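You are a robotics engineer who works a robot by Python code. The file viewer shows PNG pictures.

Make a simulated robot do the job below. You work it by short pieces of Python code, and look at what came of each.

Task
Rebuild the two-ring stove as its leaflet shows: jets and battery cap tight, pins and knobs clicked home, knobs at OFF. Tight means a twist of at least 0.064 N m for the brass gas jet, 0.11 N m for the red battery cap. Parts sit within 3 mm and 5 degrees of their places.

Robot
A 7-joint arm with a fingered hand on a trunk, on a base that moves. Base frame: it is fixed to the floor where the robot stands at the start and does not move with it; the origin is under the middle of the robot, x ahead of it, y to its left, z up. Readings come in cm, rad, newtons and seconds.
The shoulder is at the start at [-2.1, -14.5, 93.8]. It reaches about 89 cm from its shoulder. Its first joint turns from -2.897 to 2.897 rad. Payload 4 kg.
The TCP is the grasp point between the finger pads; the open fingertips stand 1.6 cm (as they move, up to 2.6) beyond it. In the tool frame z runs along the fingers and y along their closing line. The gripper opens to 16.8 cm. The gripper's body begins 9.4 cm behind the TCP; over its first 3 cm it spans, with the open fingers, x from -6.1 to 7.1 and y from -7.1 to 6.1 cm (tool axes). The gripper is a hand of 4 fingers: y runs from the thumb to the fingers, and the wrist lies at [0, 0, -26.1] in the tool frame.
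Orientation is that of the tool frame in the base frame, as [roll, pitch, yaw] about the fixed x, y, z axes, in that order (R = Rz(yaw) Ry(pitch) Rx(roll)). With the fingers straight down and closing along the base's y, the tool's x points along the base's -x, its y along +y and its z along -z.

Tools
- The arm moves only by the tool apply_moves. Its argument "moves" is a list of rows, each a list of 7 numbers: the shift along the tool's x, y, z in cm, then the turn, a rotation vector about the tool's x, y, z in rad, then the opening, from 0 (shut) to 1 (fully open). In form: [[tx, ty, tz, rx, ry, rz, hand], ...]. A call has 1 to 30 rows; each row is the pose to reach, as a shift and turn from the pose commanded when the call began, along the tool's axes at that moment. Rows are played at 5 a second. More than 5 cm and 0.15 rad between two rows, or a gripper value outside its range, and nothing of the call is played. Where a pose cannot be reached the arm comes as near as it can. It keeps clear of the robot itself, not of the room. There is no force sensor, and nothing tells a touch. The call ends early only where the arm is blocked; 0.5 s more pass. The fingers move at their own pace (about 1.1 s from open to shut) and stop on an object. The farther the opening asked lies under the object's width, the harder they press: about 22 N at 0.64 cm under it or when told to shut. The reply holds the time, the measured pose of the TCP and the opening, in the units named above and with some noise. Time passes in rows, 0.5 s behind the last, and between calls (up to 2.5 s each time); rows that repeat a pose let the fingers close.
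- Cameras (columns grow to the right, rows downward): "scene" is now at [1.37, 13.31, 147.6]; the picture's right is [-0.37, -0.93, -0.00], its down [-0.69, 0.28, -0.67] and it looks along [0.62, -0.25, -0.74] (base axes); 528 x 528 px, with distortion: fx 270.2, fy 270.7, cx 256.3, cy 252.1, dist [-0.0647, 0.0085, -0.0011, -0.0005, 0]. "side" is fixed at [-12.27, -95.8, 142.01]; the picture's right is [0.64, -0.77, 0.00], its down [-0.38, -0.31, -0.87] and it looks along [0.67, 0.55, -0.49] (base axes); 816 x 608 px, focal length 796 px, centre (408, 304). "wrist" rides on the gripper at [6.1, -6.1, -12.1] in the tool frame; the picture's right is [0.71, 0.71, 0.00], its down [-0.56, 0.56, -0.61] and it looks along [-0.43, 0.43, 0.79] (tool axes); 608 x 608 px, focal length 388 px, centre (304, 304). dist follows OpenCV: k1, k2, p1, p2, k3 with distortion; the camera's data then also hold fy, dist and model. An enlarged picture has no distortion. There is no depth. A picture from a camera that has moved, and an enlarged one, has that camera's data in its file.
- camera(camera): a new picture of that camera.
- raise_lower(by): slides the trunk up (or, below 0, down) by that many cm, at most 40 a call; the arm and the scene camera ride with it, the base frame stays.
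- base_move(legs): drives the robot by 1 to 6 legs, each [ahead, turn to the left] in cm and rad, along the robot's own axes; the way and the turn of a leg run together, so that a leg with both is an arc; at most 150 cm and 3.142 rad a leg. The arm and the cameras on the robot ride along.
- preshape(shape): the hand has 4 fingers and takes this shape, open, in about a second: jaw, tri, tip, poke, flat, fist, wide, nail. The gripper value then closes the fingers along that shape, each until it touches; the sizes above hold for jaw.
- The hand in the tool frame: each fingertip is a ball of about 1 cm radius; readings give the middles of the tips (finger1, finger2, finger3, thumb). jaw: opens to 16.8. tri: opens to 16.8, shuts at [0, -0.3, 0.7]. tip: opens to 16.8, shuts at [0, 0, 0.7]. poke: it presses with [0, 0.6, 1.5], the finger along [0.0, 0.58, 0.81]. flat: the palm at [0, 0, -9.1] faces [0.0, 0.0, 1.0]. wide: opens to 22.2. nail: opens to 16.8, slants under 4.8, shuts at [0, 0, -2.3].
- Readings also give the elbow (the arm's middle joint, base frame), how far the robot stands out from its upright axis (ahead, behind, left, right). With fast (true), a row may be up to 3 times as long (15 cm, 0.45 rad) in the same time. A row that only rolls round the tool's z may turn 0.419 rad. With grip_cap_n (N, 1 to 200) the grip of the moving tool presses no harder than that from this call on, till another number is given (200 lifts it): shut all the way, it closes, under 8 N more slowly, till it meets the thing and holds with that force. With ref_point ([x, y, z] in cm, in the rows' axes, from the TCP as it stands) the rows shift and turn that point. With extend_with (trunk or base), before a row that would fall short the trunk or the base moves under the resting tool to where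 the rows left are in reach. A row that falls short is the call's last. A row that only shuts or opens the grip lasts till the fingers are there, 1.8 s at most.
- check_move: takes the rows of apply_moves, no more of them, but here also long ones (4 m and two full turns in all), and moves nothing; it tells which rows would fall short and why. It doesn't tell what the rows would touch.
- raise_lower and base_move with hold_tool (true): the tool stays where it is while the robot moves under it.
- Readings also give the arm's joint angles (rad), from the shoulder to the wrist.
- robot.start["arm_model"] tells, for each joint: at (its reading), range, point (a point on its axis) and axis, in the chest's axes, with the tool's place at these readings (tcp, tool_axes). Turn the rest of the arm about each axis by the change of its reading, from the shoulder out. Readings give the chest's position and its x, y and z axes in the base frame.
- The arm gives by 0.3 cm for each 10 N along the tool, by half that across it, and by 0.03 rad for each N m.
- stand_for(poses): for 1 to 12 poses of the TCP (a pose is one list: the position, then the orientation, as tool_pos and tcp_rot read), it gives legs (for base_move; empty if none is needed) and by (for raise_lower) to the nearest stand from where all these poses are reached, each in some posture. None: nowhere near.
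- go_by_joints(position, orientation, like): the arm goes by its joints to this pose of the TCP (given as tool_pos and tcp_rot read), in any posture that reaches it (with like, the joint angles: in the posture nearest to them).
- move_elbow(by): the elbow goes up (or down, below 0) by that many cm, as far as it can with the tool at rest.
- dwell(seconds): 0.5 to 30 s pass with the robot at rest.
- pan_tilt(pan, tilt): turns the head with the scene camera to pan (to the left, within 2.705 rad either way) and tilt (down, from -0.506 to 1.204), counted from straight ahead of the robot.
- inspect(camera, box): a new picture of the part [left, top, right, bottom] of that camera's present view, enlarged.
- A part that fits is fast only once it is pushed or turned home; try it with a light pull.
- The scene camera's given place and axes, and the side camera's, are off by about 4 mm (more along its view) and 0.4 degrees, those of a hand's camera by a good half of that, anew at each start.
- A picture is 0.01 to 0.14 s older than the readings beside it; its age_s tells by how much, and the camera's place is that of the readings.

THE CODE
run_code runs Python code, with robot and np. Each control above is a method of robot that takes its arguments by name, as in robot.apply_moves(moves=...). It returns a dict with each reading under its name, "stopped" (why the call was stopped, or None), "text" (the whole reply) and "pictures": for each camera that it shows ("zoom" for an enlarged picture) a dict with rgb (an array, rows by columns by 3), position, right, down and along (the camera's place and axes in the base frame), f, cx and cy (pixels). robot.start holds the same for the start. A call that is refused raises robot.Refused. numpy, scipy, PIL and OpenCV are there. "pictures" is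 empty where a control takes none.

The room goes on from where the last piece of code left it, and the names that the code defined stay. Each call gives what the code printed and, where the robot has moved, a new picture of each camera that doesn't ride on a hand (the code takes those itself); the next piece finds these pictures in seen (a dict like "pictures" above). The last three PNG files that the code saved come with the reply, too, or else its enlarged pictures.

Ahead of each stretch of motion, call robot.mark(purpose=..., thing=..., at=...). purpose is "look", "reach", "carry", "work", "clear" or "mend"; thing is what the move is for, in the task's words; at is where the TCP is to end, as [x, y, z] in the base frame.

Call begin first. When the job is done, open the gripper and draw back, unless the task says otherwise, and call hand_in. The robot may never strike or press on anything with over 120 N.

Request:
begin()

```text
The code runs in /workdir/runs/start0.
t: 0.0
tool_pos: [10.34, -44.98, 105.1]
tcp_rot: [3.141, 0.0, 3.142]
grip_width: 16.81
shape: jaw
fingertips: [[9.28, 0.06, 0.76], [-0.02, 9.34, 0.71], [-9.3, 0.02, 0.72], [0.04, -9.25, 0.73]]
joint angles: [2.082, -0.738, 0.094, 1.477, -0.78, 1.571, -2.135]
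elbow: [-0.94, -20.28, 127.47]
trunk travel left (down, up): [-50.1, 8.9]
robot x, y, heading: [0.24, -0.05, -0.002]
stands out: [25.5, 25.5, 26.7, 55.5]
chest position: [-0.01, 0.0, 101.8]
chest axes: [[1.0, 0.0, 0.0001], [0.0, 1.0, 0.0001], [-0.0001, -0.0001, 1.0]]
head pan, tilt: [-0.384, 0.838]
at 0 s; pictures: scene, side
```

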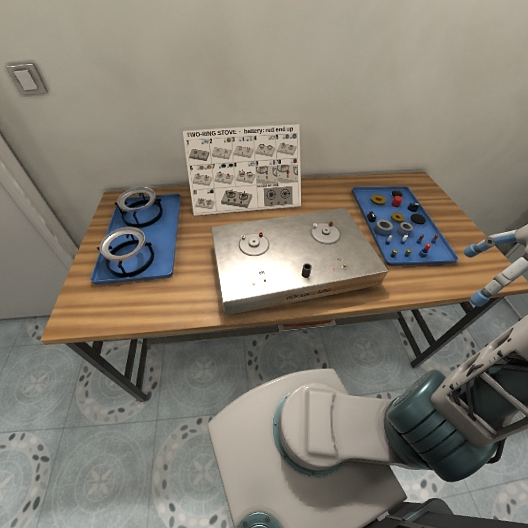

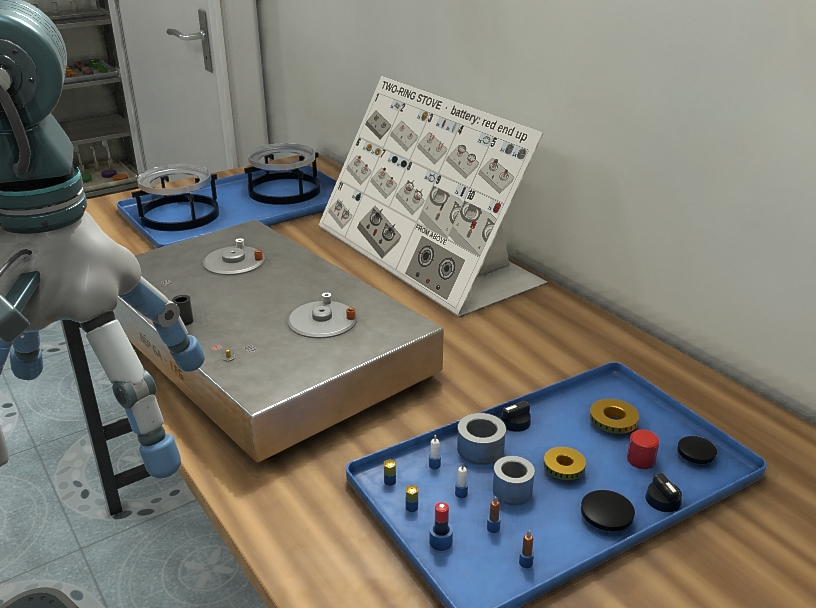

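```python
import json, os
from PIL import Image
print({k:(v if k not in('pictures','text') else '...') for k,v in robot.start.items()})
def sv(r,name,key='zoom'):
    p=r['pictures'][key]
    Image.fromarray(p['rgb']).save(name)
    return p
r=robot.inspect(camera='side',box=[310,70,550,320]); p=sv(r,'a.png'); print(r['text']); print({k:v for k,v in p.items() if k!='rgb'}, p['rgb'].shape)
r=robot.inspect(camera='scene',box=[178,115,308,220]); p=sv(r,'b.png'); print({k:v for k,v in p.items() if k!='rgb'}, p['rgb'].shape)
```

```text
{'stopped': None, 'text': '...', 't': 0.0, 'tool_pos': [10.34, -44.98, 105.1], 'tcp_rot': [3.141, 0.0, 3.142], 'grip_width': 16.81, 'shape': 'jaw', 'fingertips': [[9.28, 0.06, 0.76], [-0.02, 9.34, 0.71], [-9.3, 0.02, 0.72], [0.04, -9.25, 0.73]], 'joint angles': [2.082, -0.738, 0.094, 1.477, -0.78, 1.571, -2.135], 'elbow': [-0.94, -20.28, 127.47], 'trunk travel left (down, up)': [-50.1, 8.9], 'robot x, y, heading': [0.24, -0.05, -0.002], 'stands out': [25.5, 25.5, 26.7, 55.5], 'chest position': [-0.01, 0.0, 101.8], 'chest axes': [[1.0, 0.0, 0.0001], [0.0, 1.0, 0.0001], [-0.0001, -0.0001, 1.0]], 'head pan, tilt': [-0.384, 0.838], 'pictures': '...', 'arm_model': {'at': [2.08165, -0.73758, 0.09442, 1.47655, -0.78051, 1.57045, -2.13454], 'range': [[-2.86234, 2.86234], [-2.35619, 2.35619], [-1.46608, 2.05949], [0.03491, 2.56563], [-1.46608, 1.46608], [-2.00713, 2.00713], [-3.00197, 3.00197]], 'point': [[6.01, 0.01, -15.97], [-2.11, -14.47, -7.97], [-2.11, -14.47, 0.01], [-0.75, -20.37, 25.78], [4.0, -40.98, 29.37], [10.33, -44.98, 29.37], [10.34, -44.98, 22.37]], 'axis': [[-0.0001, -0.0001, -1.0], [-0.0001, -0.0001, -1.0], [0.9744, 0.2247, -0.0001], [0.9744, 0.2247, -0.0001], [-0.0001, 0.0002, -1.0], [0.5343, 0.8453, 0.0001], [0.0002, 0.0, -1.0]],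 'slides': [False, False, False, False, False, False, False], 'tcp': [10.34, -44.98, 3.29], 'tool_axes': [[-1.0, 0.0, -0.0002], [0.0, 1.0, 0.0], [0.0002, 0.0, -1.0]]}}
2.43 times; it has an f, cx and cy of its own
{'position': array([-12.27, -95.8 , 142.01]), 'right': array([ 0.6361, -0.7716,  0.    ]), 'down': array([-0.3819, -0.3148, -0.8689]), 'along': array([ 0.6705,  0.5527, -0.495 ]), 'f': 1936.8, 'cx': 354.5, 'cy': 569.1, 'age_s': 0.024} (608, 816, 3)
{'position': array([  1.37,  13.31, 147.6 ]), 'right': array([-3.742e-01, -9.273e-01, -1.000e-04]), 'down': array([-0.6894,  0.2783, -0.6688]), 'along': array([ 0.6202, -0.2502, -0.7435]), 'f': 1075.9, 'cx': 318.1, 'cy': 605.7, 'age_s': 0.023} (528, 528, 3)
at 0 s; pictures: a.png, b.png
```

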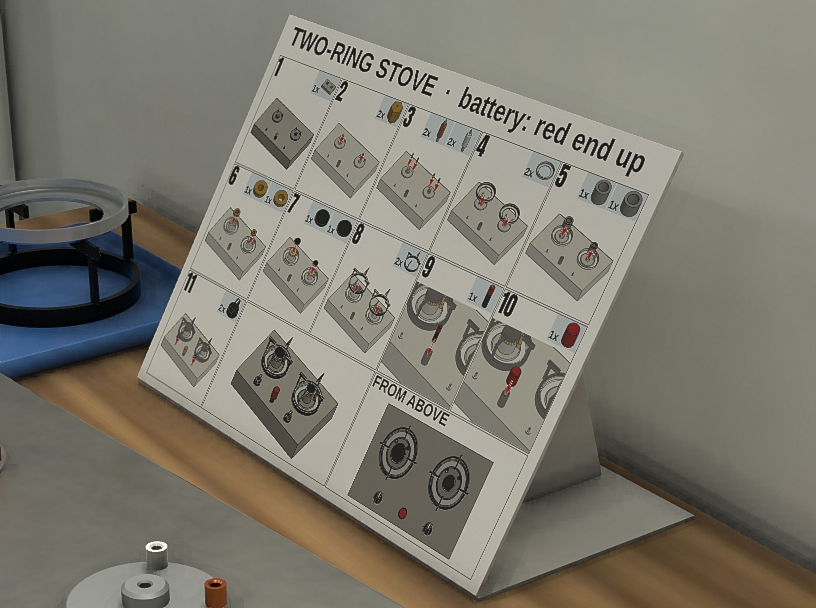

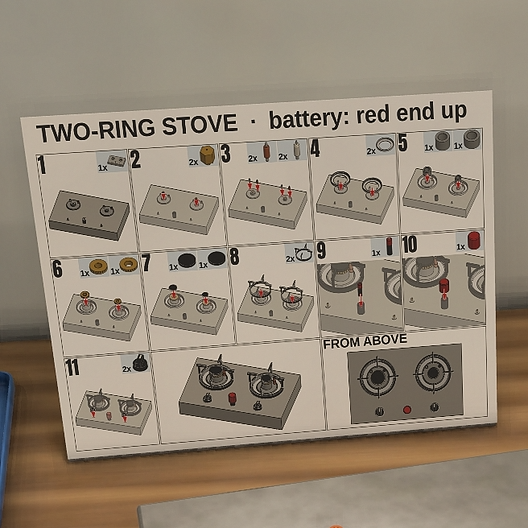

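```python
import cv2
def zoom(cam,box,name=None):
    r=robot.inspect(camera=cam,box=[int(b) for b in box]); p=r['pictures']['zoom']
    if name: Image.fromarray(p['rgb']).save(name)
    return p
ims=[]
for box in [[183,140,243,185],[228,135,303,185],[188,172,258,215],[243,165,306,212]]:
    ims.append(zoom('scene',box)['rgb'])
Image.fromarray(np.vstack([np.hstack(ims[:2]),np.hstack(ims[2:])])).save('a.png')
ims=[]
for box in [[350,85,470,175],[430,110,550,200],[325,145,445,235],[400,180,530,300]]:
    ims.append(zoom('side',box)['rgb'])
Image.fromarray(np.vstack([np.hstack(ims[:2]),np.hstack(ims[2:])])).save('b.png')
```

```text
at 0 s; pictures: a.png, b.png
```

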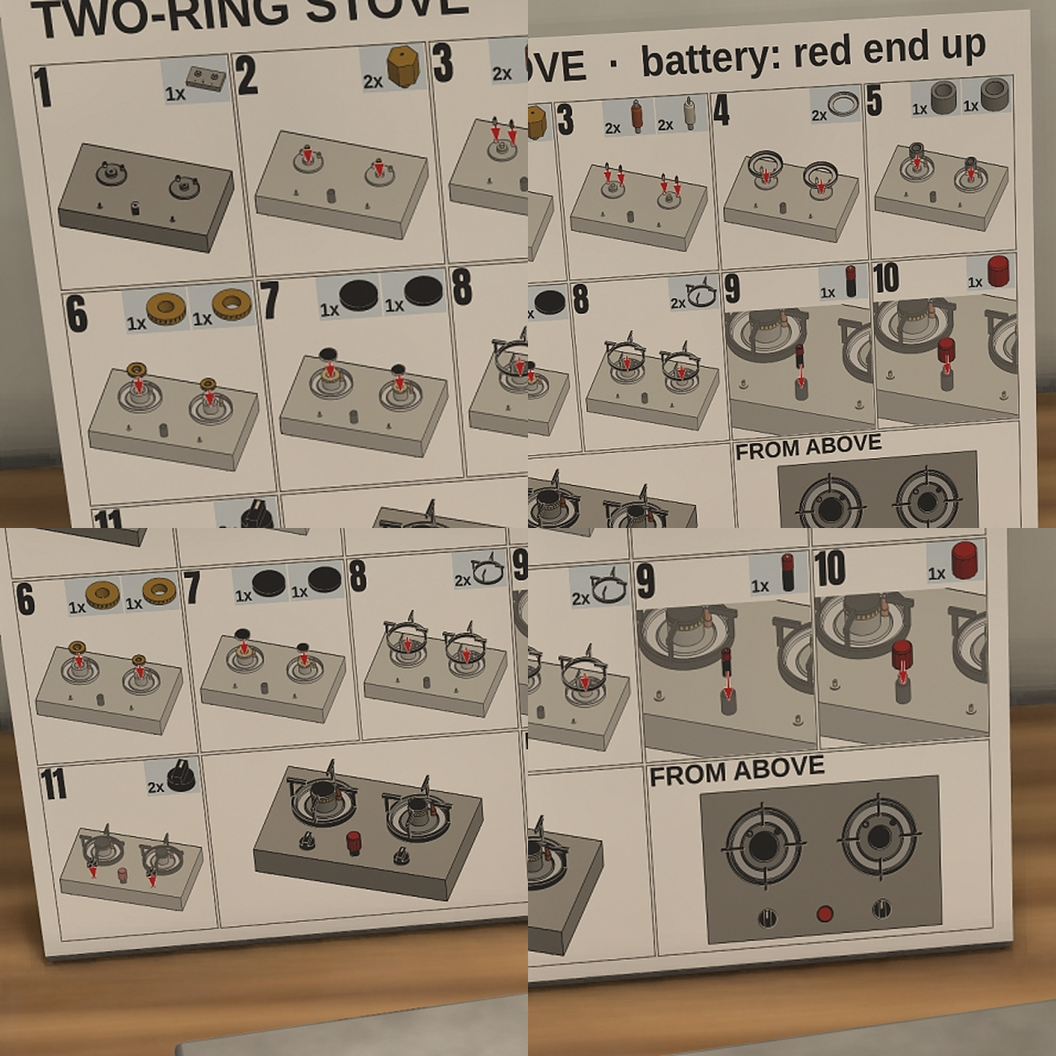

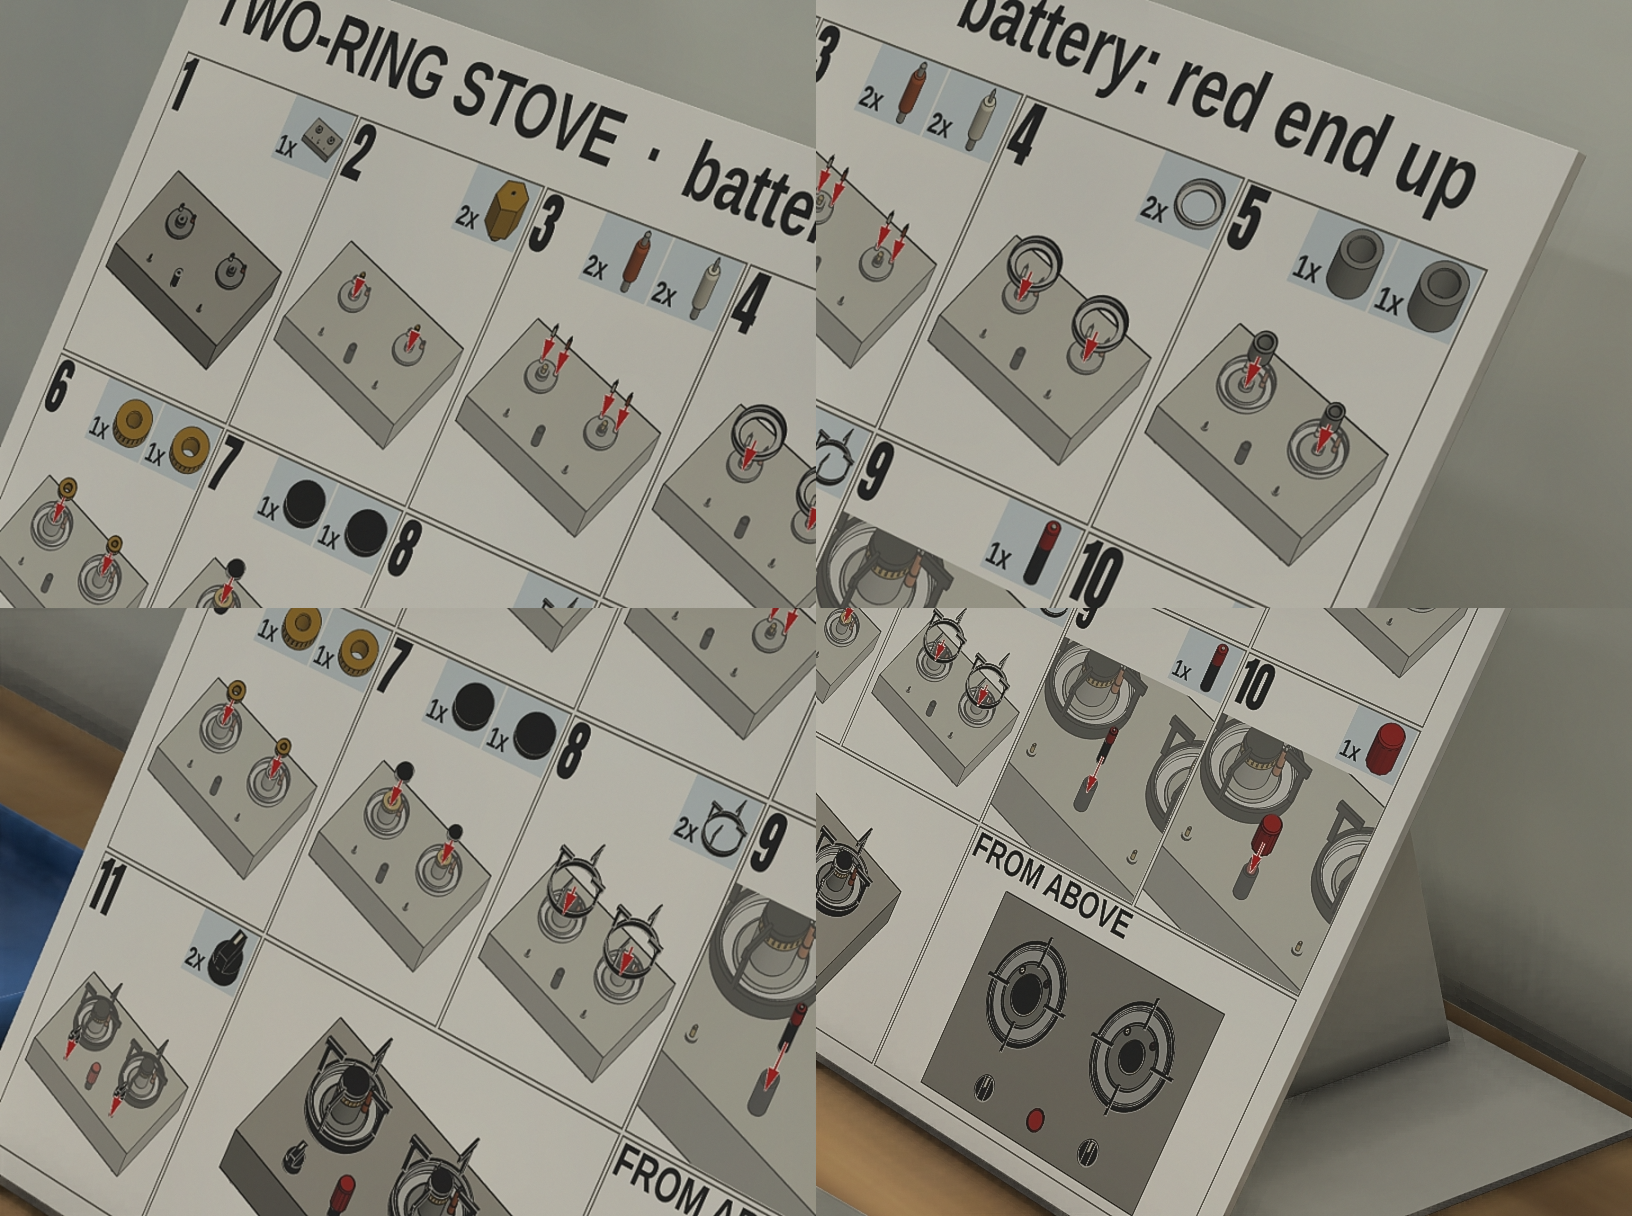

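```python
def grid(ims,n=2):
    rows=[np.hstack(ims[i:i+n]) for i in range(0,len(ims),n)]
    return np.vstack(rows)
ims=[zoom('side',b)['rgb'] for b in [[370,400,506,501],[400,480,560,590],[490,385,650,500],[590,400,730,540]]]
Image.fromarray(grid(ims)).save('a.png')
ims=[zoom('side',b)['rgb'] for b in [[185,215,290,290],[270,280,375,355],[150,270,270,370],[120,135,330,250]]]
Image.fromarray(grid(ims)).save('b.png')
ims=[zoom('scene',b)['rgb'] for b in [[345,175,465,275],[205,200,395,320],[85,180,185,290],[240,255,355,295]]]
Image.fromarray(grid(ims)).save('c.png')
```

```text
at 0 s; pictures: a.png, b.png, c.png
```

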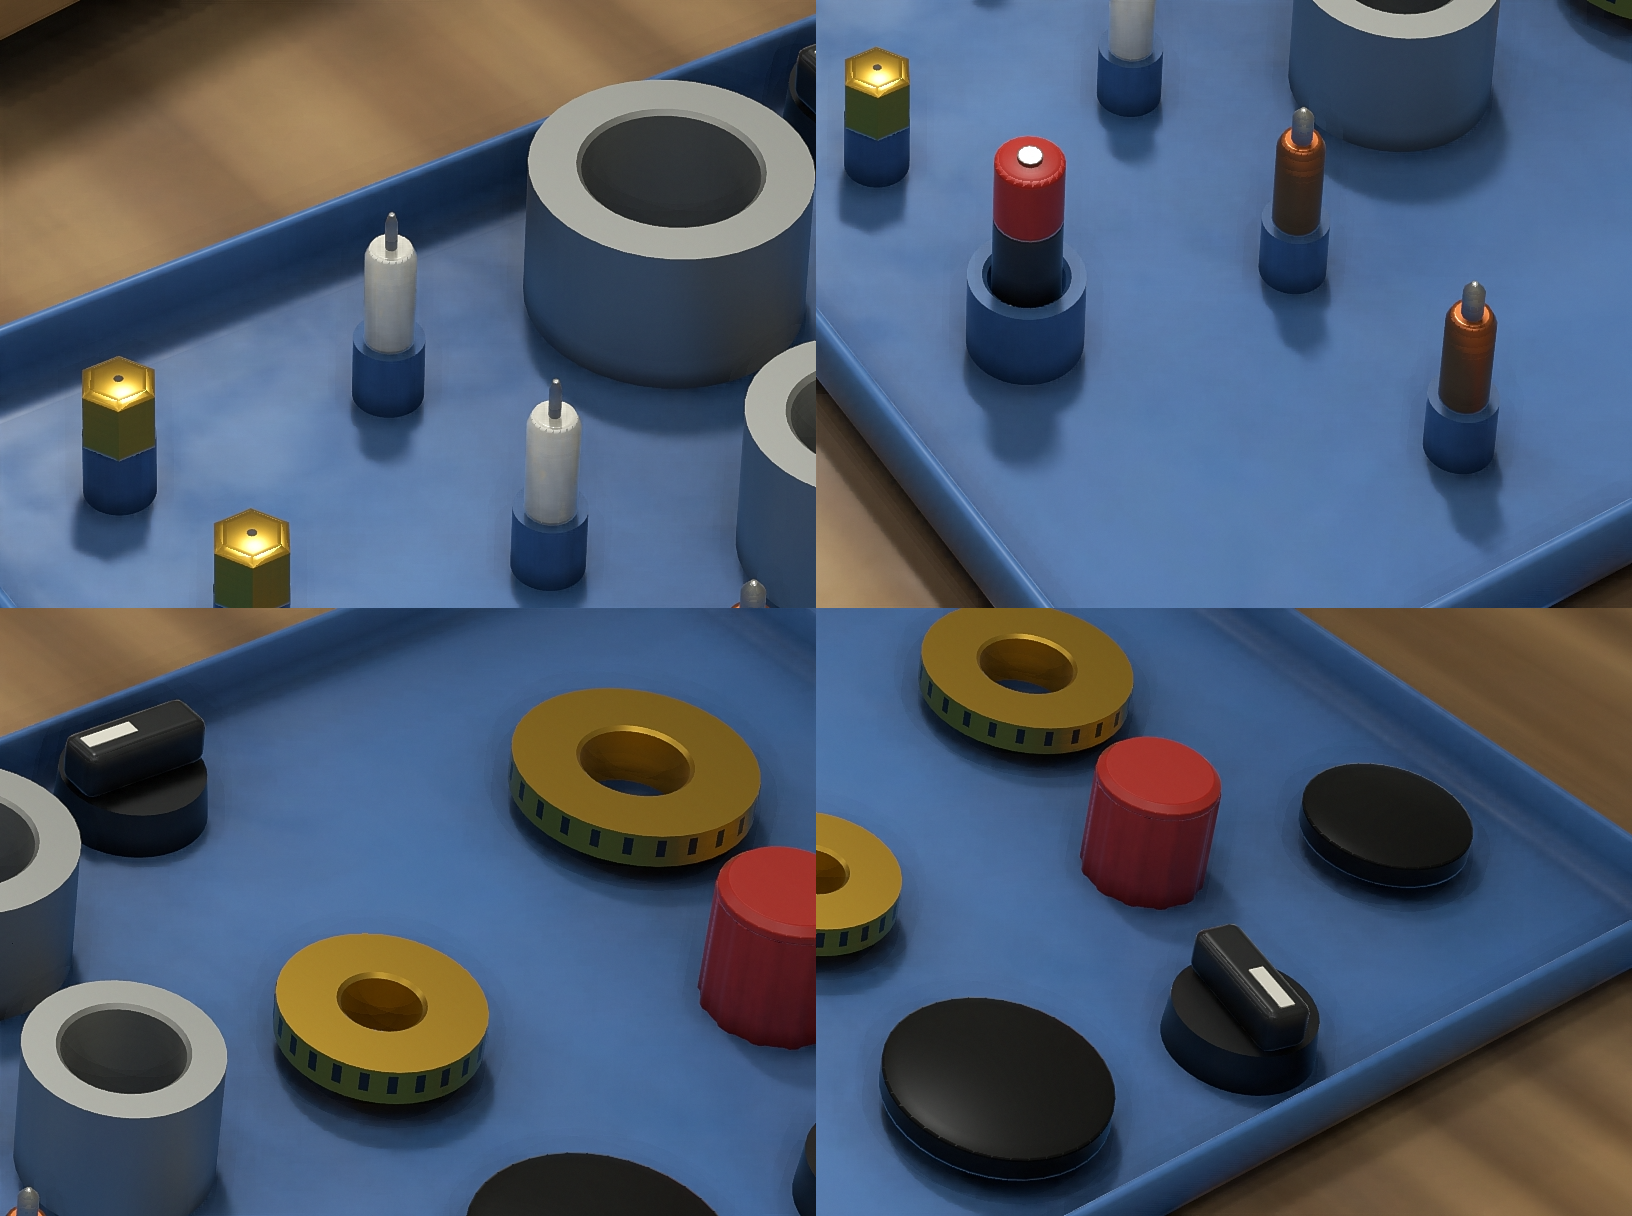

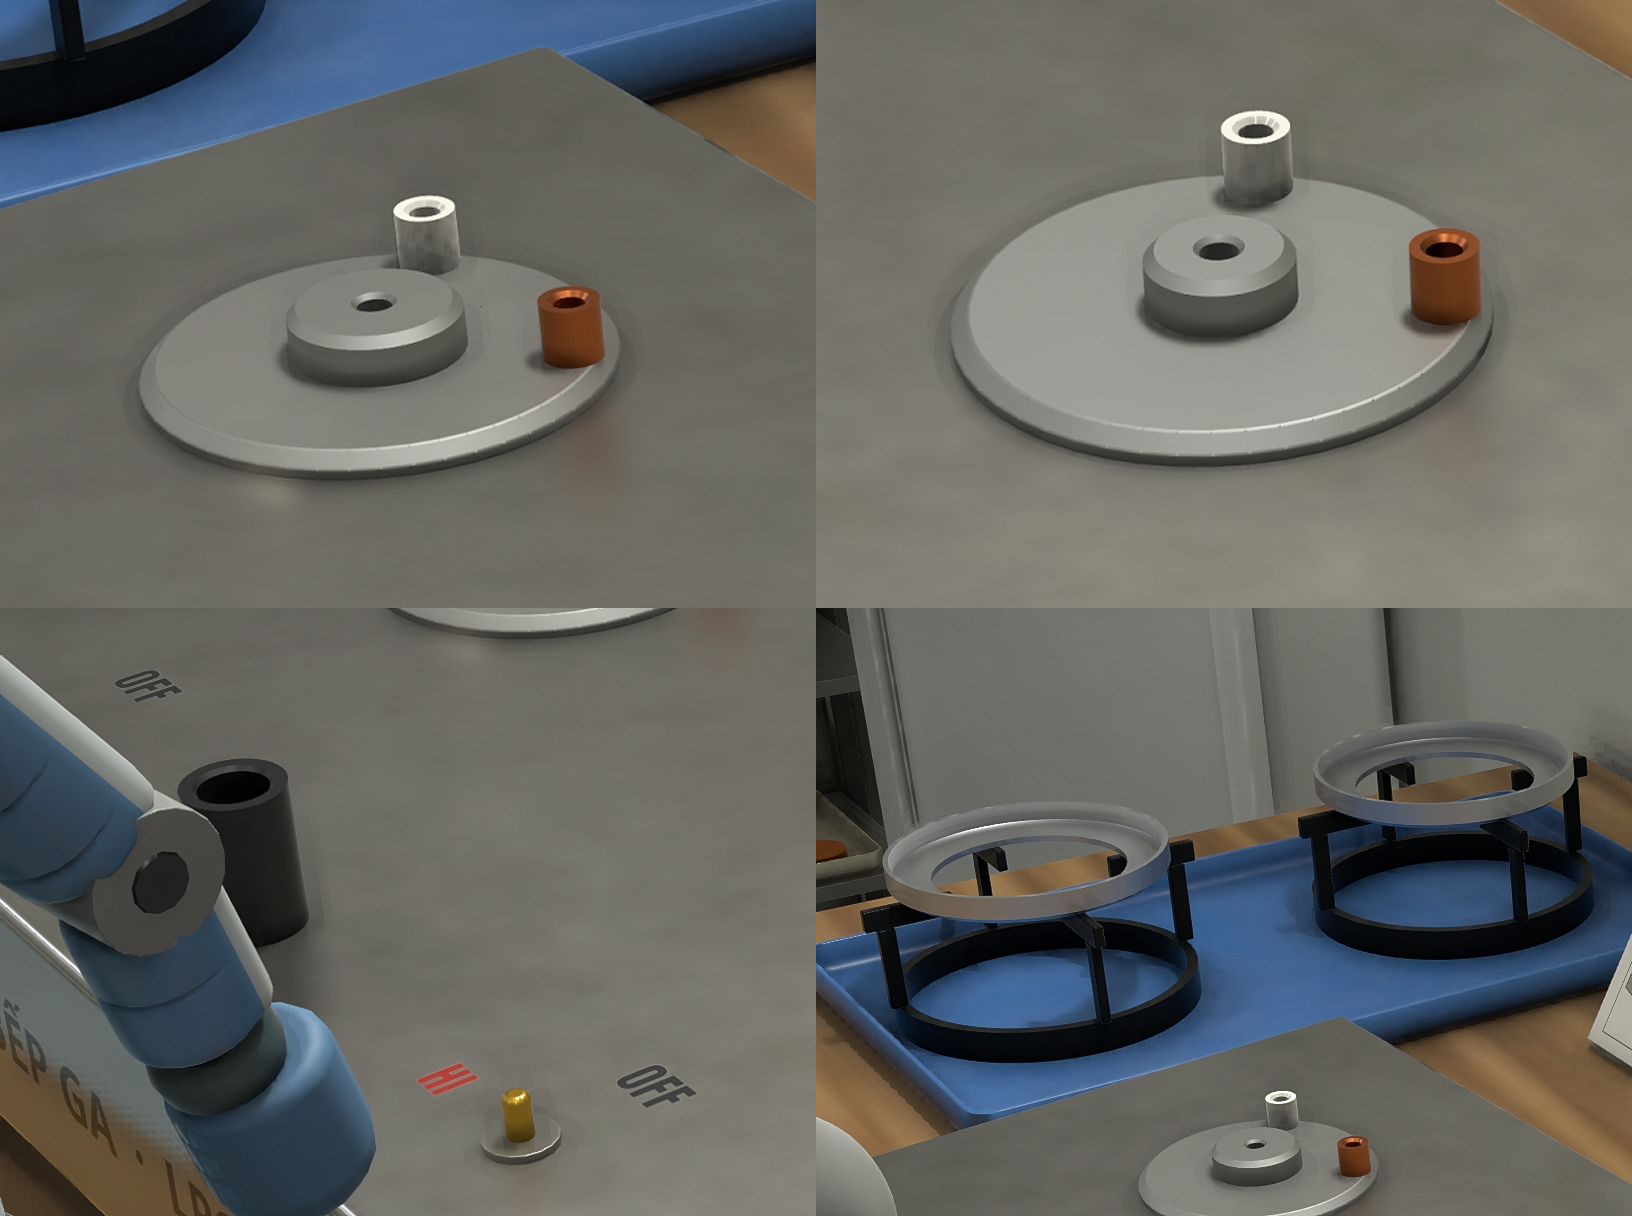

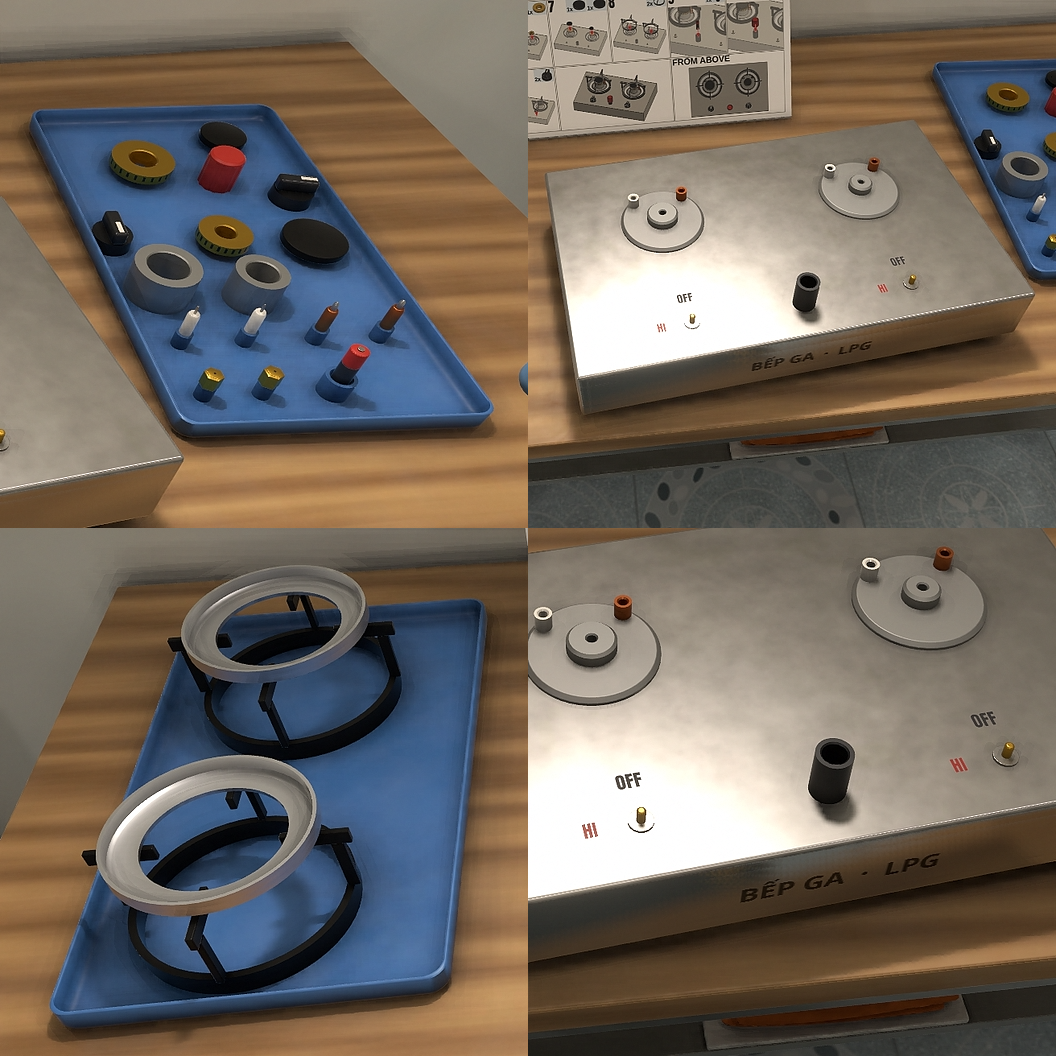

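```python
r=robot.camera(camera='wrist'); p=r['pictures']['wrist']; Image.fromarray(p['rgb']).save('a.png'); print({k:v for k,v in p.items() if k!='rgb'}); print(r['text'])
p=zoom('side',[0,0,400,608],'b.png')
p=zoom('scene',[400,200,528,330],'c.png')
print({k:v for k,v in robot.start['pictures']['scene'].items() if k!='rgb'})
print([m for m in dir(robot) if not m.startswith('_')])
```

```text
{'position': array([  4.2 , -51.03, 117.15]), 'right': array([-0.7077,  0.7065, -0.0013]), 'down': array([0.5567, 0.5589, 0.6147]), 'along': array([ 0.435 ,  0.4343, -0.7888]), 'f': 388.0, 'cx': 304.0, 'cy': 304.0, 'age_s': 0.033}
taken
{'position': array([  1.37,  13.31, 147.6 ]), 'right': array([-3.742e-01, -9.273e-01, -1.000e-04]), 'down': array([-0.6894,  0.2783, -0.6688]), 'along': array([ 0.6202, -0.2502, -0.7435]), 'f': 270.2, 'cx': 256.3, 'cy': 252.1, 'fy': 270.7, 'dist': array([-0.0647,  0.0085, -0.0011, -0.0005,  0.    ]), 'model': 'radial', 'age_s': 0.023}
['Refused', 'start']
at 0 s; pictures: a.png, b.png, c.png
```

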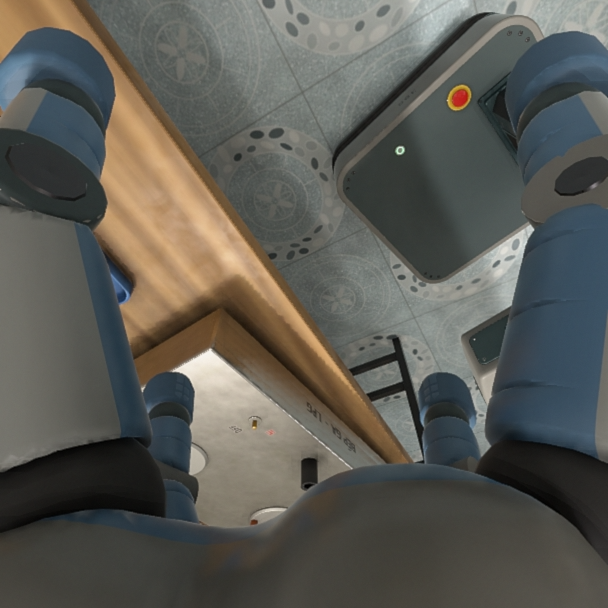

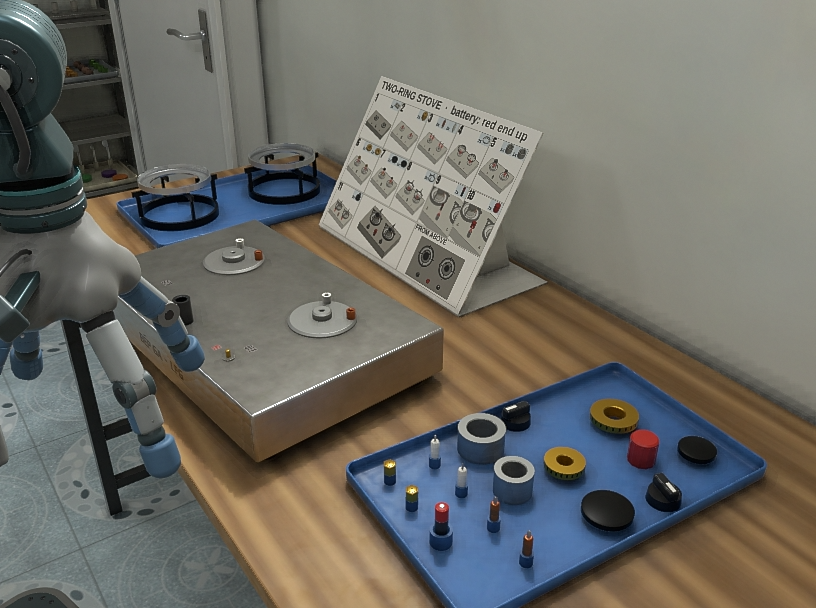

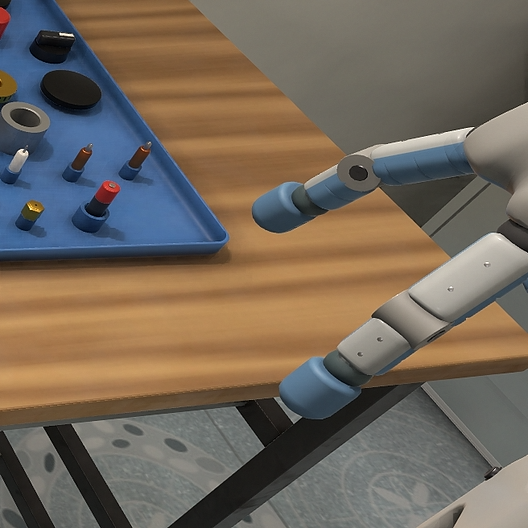

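```python
from scipy.spatial.transform import Rotation as Rot
from scipy.optimize import least_squares
np.set_printoptions(precision=3,suppress=True,linewidth=160)
def camR(p):
    R=np.array([p['right'],p['down'],p['along']],float)
    U,_,Vt=np.linalg.svd(R); return U@Vt
def ray(p,u,v):
    d=camR(p).T@np.array([(u-p['cx'])/p['f'],(v-p['cy'])/p.get('fy',p['f']),1.0]); return np.array(p['position'],float),d/np.linalg.norm(d)
def proj(p,X):
    X=np.array(X,float); c=(X-p['position'])@camR(p).T
    return np.stack([p['cx']+p['f']*c[...,0]/c[...,2],p['cy']+p.get('fy',p['f'])*c[...,1]/c[...,2]],-1)
def tri(rays):
    A=np.zeros((3,3));b=np.zeros(3)
    for o,d in rays:
        M=np.eye(3)-np.outer(d,d);A+=M;b+=M@o
    X=np.linalg.solve(A,b)
    return X,[np.linalg.norm(np.cross(X-o,d)) for o,d in rays]
def onz(p,u,v,z):
    o,d=ray(p,u,v); return o+d*(z-o[2])/d[2]
Z={}
Z['sc_tray1']=zoom('scene',[370,205,458,275])
Z['sc_tray2']=zoom('scene',[355,175,443,245])
Z['sc_L']=zoom('scene',[215,215,303,303])
Z['sc_R']=zoom('scene',[285,205,373,293])
def up(p,k=2): return cv2.resize(p['rgb'],None,fx=k,fy=k,interpolation=cv2.INTER_CUBIC)
Image.fromarray(up(Z['sc_tray1'])).save('a.png')
Image.fromarray(up(Z['sc_L'])).save('b.png')
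Image.fromarray(up(Z['sc_R'])).save('c.png')
for k in Z: print(k,Z[k]['f'],Z[k]['cx'],Z[k]['cy'])
```

```text
sc_tray1 1506.4 -641.5 332.8
sc_tray2 1515.6 -558.6 507.1
sc_L 1613.8 247.4 222.3
sc_R 1591.4 -169.4 282.2
at 0 s; pictures: a.png, b.png, c.png
```

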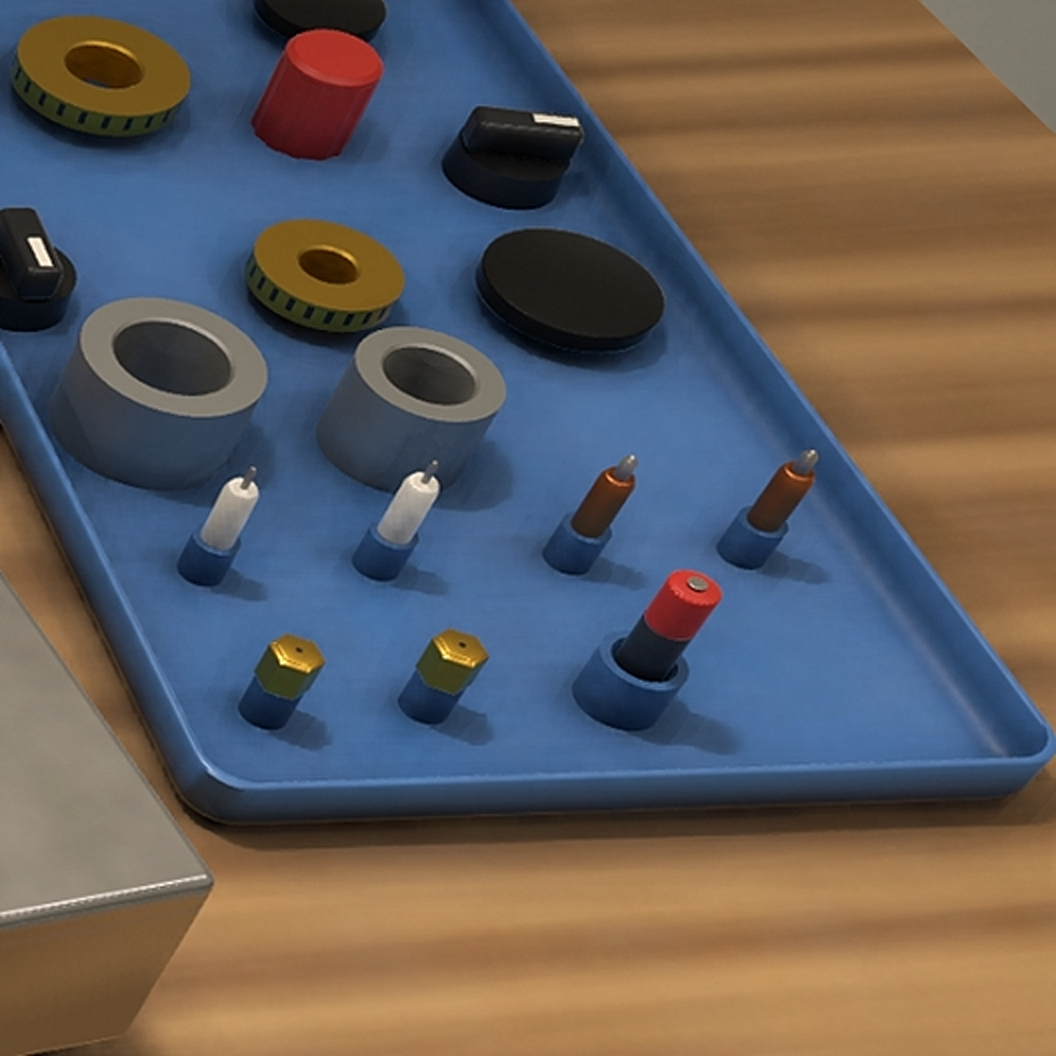

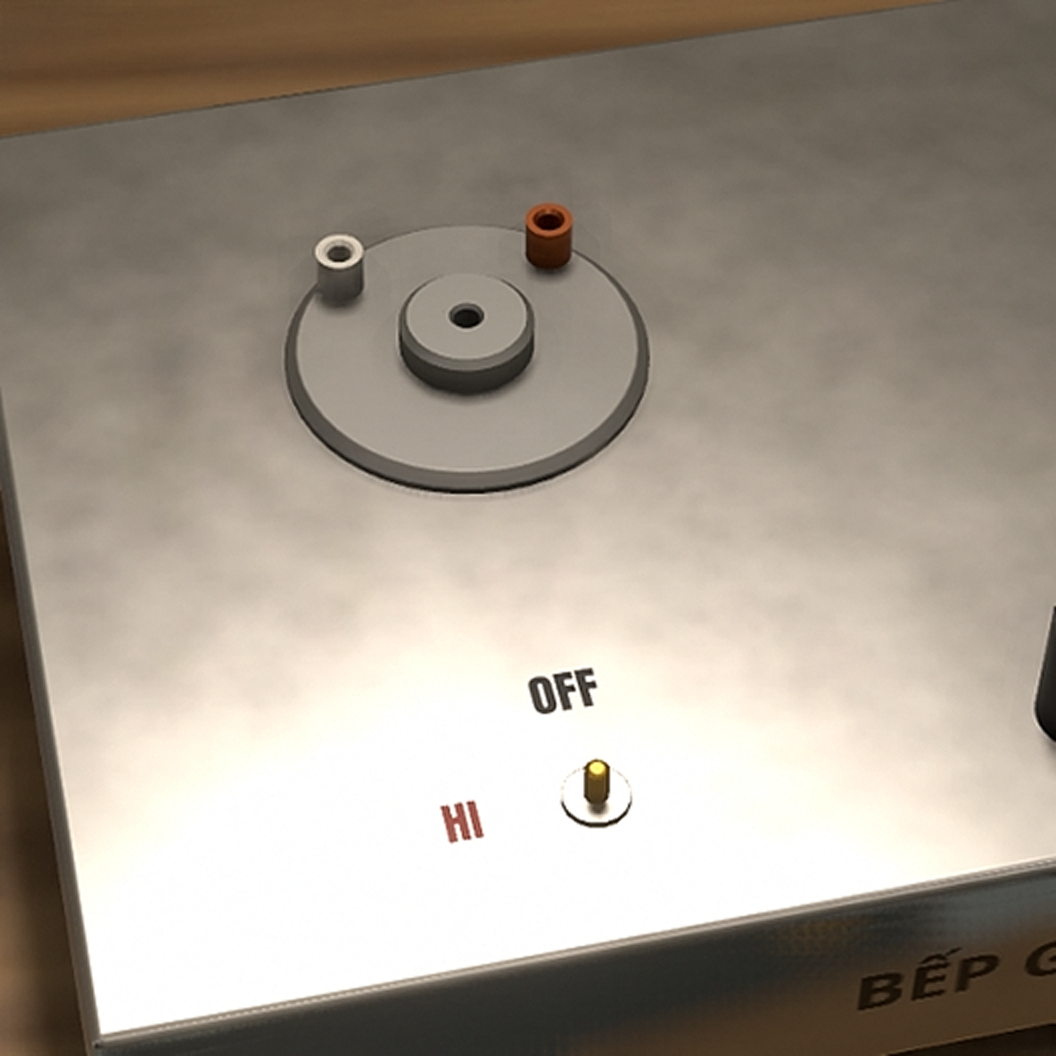

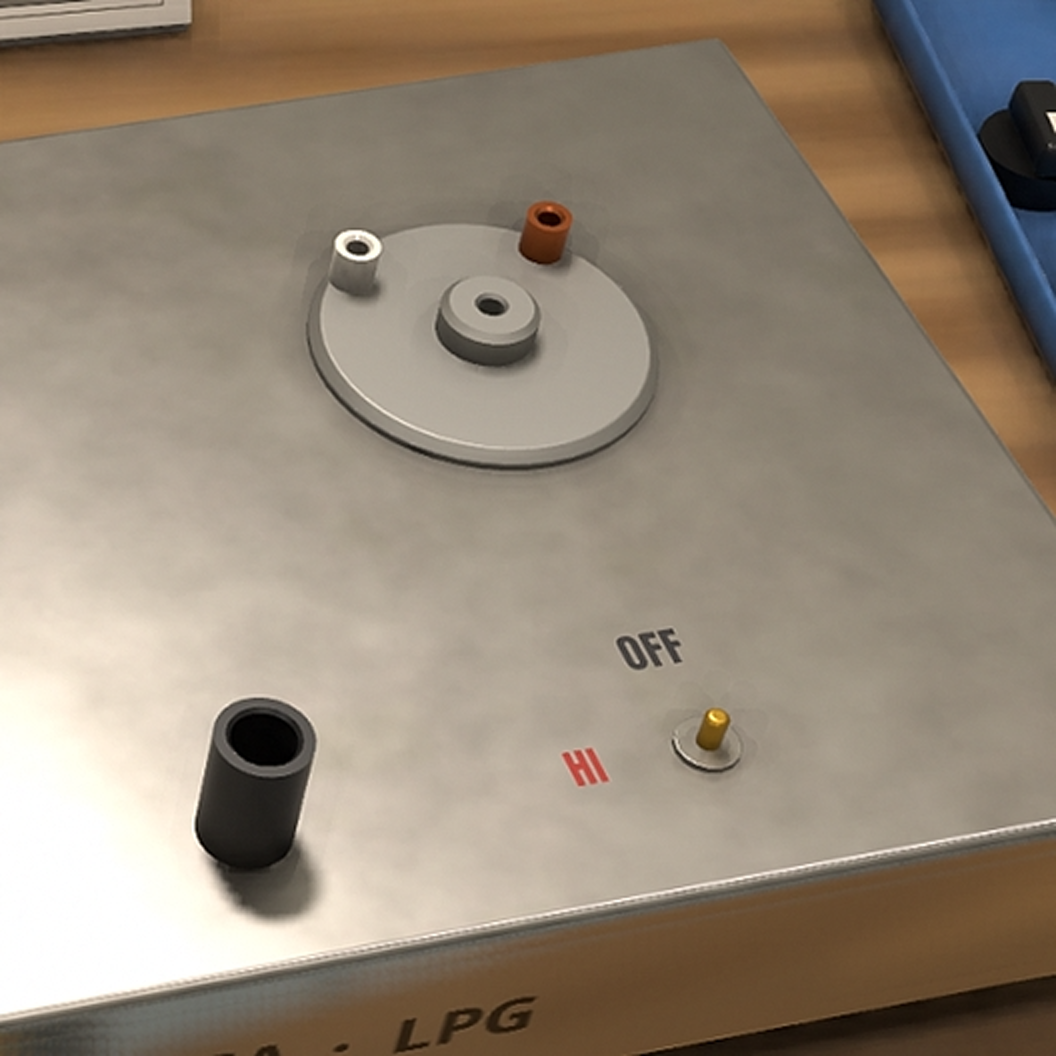

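```python
for i,b in enumerate([[370,400,506,501],[400,480,560,590],[490,385,650,500],[590,400,730,540]]): Z['sa%d'%i]=zoom('side',b)
for i,b in enumerate([[185,215,290,290],[270,280,375,355],[150,270,270,370],[120,135,330,250]]): Z['sb%d'%i]=zoom('side',b)
obs={
'jet1':[('sa0',118,378),('sc_tray1',299/2,651/2)],
'jet2':[('sa0',251,532),('sc_tray1',462/2,646/2)],
'w1':[('sa0',392,213),('sc_tray1',252/2,467/2)],
'w2':[('sa0',556,380),('sc_tray1',434/2,461/2)],
'o1':[('sa1',487,109),('sc_tray1',632/2,456/2)],
'o2':[('sa1',659,283),('sc_tray1',813/2,451/2)],
'bat':[('sa1',214,155),('sc_tray1',698/2,583/2)],
'baseB':[('sa0',671,170),('sc_tray1',173/2,357/2)],
'baseS':[('sa2',124,441),('sc_tray1',430/2,373/2)],
'ringS':[('sa2',382,392),('sc_tray1',328/2,265/2)],
'ringB':[('sa2',636,153),('sc_tray1',103/2,64/2)],
'red':[('sa3',342,164),('sc_tray1',334/2,56/2)],
'capB':[('sa3',182,469),('sc_tray1',573/2,282/2)],
'k1mark':[('sa2',108,126),('sc_tray1',39/2,252/2)],
'k2mark':[('sa3',455,379),('sc_tray1',557/2,121/2)],
'Lh':[('sb0',374,301),('sc_L',466/2,315/2)],
'Lw':[('sb0',424,208),('sc_L',339/2,251/2)],
'Lo':[('sb0',569,298),('sc_L',548/2,218/2)],
'Rh':[('sb1',402,247),('sc_R',491/2,304/2)],
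'Rw':[('sb1',440,127),('sc_R',357/2,245/2)],
'Ro':[('sb1',628,245),('sc_R',549/2,216/2)],
'tube':[('sb2',233,175),('sc_R',266/2,734/2)],
'Rsp':[('sb2',516,486),('sc_R',717/2,715/2)],
}
P0={}
for k,o in obs.items():
    X,e=tri([ray(Z[n],u,v) for n,u,v in o]); P0[k]=X; print(k,X,np.round(e,2))
```

```text
jet1 [ 38.683 -51.09   83.116] [0.1 0.1]
jet2 [ 37.059 -55.58   83.144] [0.1 0.1]
w1 [ 44.092 -53.287  84.778] [0.05 0.05]
w2 [ 42.224 -58.451  84.821] [0.04 0.04]
o1 [ 40.167 -64.066  84.854] [0.05 0.05]
o2 [ 38.3   -69.225  84.887] [0.07 0.07]
bat [ 35.111 -61.045  85.5  ] [0.08 0.08]
baseB [ 49.829 -55.725  83.519] [0.04 0.04]
baseS [ 46.141 -62.578  83.615] [0.03 0.03]
ringS [ 52.722 -65.21   82.008] [0.06 0.06]
ringB [ 64.409 -65.518  81.941] [0.01 0.01]
red [ 60.099 -71.199  83.694] [0.01 0.01]
capB [ 49.171 -72.433  81.754] [0.04 0.04]
k1mark [ 56.083 -55.761  82.881] [0.02 0.02]
k2mark [ 54.967 -76.649  83.01 ] [0.03 0.03]
Lh [54.04  -7.157 89.674] [0.02 0.02]
Lw [57.184 -4.931 89.857] [0.01 0.01]
Lo [ 56.256 -10.305  89.897] [0. 0.]
Rh [ 49.967 -29.88   89.824] [0.02 0.02]
Rw [ 53.143 -27.657  89.99 ] [0.02 0.02]
Ro [ 52.172 -33.019  90.036] [0.02 0.02]
tube [ 38.197 -16.24   91.716] [0.07 0.07]
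Rsp [ 36.201 -27.552  89.512] [0.09 0.09]
at 0 s; pictures: 036_zoom.png, 037_zoom.png, 038_zoom.png
```

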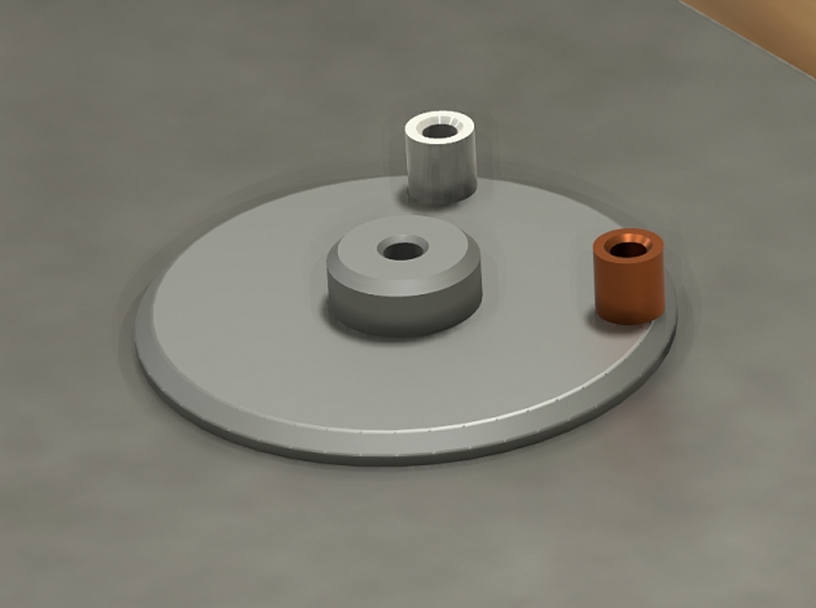

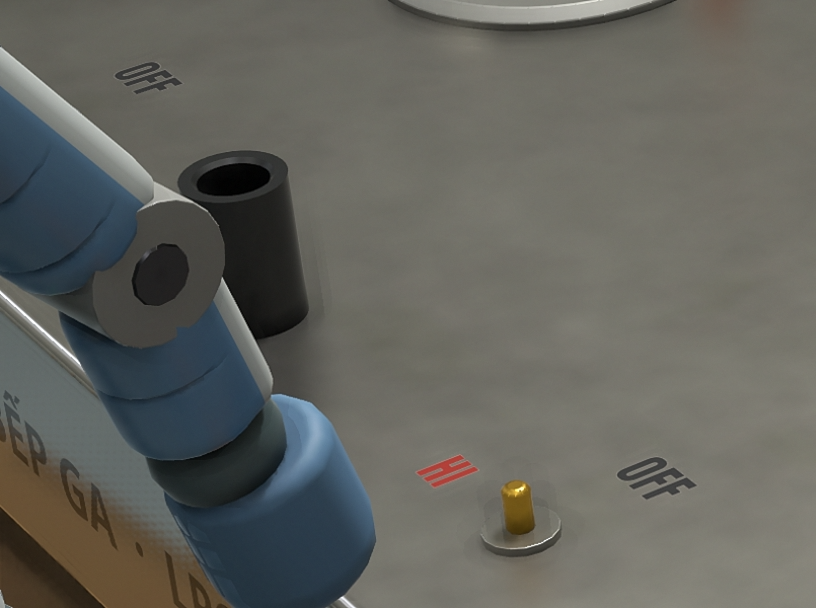

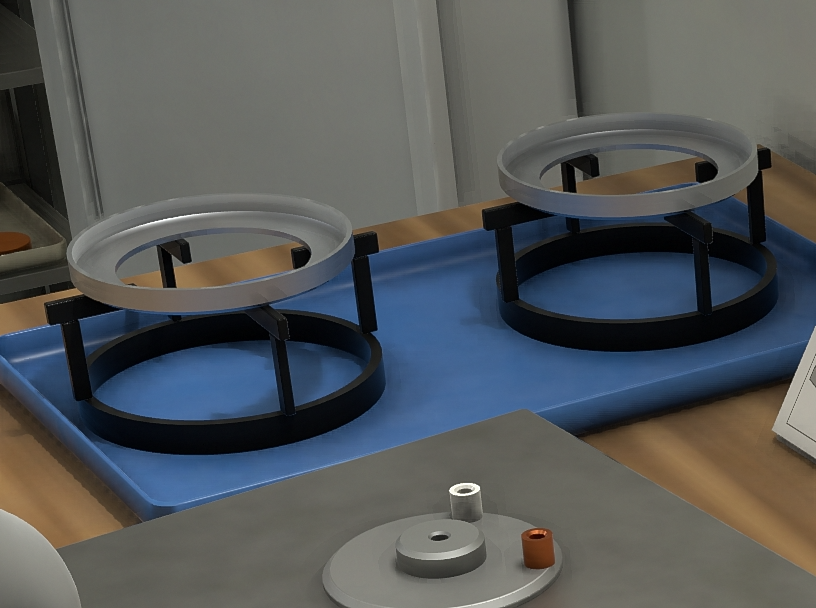

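```python
Z['sc_T1']=zoom('scene',[85,215,173,290])
Z['sc_T2']=zoom('scene',[98,172,186,245])
Z['sd_T1']=zoom('side',[115,150,240,240])
Z['sd_T2']=zoom('side',[225,130,345,215])
Image.fromarray(np.hstack([up(Z['sc_T1']),up(Z['sc_T2'])])).save('a.png')
Image.fromarray(np.hstack([Z['sd_T1']['rgb'],Z['sd_T2']['rgb']])).save('b.png')
S0=robot.start['pictures']['scene']; D0=robot.start['pictures']['side']
def undist(p,u,v):
    K=np.array([[p['f'],0,p['cx']],[0,p['fy'],p['cy']],[0,0,1]])
    q=cv2.undistortPoints(np.array([[[u,v]]],float),K,np.array(p['dist']),P=K)[0,0]; return q
for uv in [(42,339),(450,300),(104,189),(424,169)]:
    print(onz(S0,*undist(S0,*uv),80.1))
for uv in [(211,226),(347,208),(388,270),(223,302)]:
    print('stove',onz(S0,*undist(S0,*uv),88.3))
for uv in [(183,130),(299,123),(193,215),(301,206)]:
    print('leaf',uv)
print(tri([ray(S0,*undist(S0,183,130)),ray(D0,381,76)]),tri([ray(S0,*undist(S0,299,123)),ray(D0,541,132)]),tri([ray(S0,*undist(S0,301,206)),ray(D0,458,314)]),tri([ray(S0,*undist(S0,193,215)),ray(D0,319,226)]))
```

```text
[50.025 56.123 80.1  ]
[ 18.089 -55.919  80.1  ]
[116.934  38.528  80.1  ]
[  77.283 -104.948   80.1  ]
stove [66.853  2.714 88.3  ]
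stove [ 58.141 -43.782  88.3  ]
stove [ 30.559 -38.648  88.3  ]
stove [38.222  7.563 88.3  ]
leaf (183, 130)
leaf (299, 123)
leaf (193, 215)
leaf (301, 206)
(array([ 98.625,   1.901, 106.353]), [np.float64(0.33523561172625044), np.float64(0.3352356117262598)]) (array([ 88.023, -38.496, 106.515]), [np.float64(0.3555108254435698), np.float64(0.35551082544355544)]) (array([ 73.557, -34.926,  80.437]), [np.float64(0.034174432458885046), np.float64(0.03417443245890194)]) (array([84.663,  6.024, 79.818]), [np.float64(0.1674702840425912), np.float64(0.16747028404256298)])
at 0 s; pictures: b.png
```

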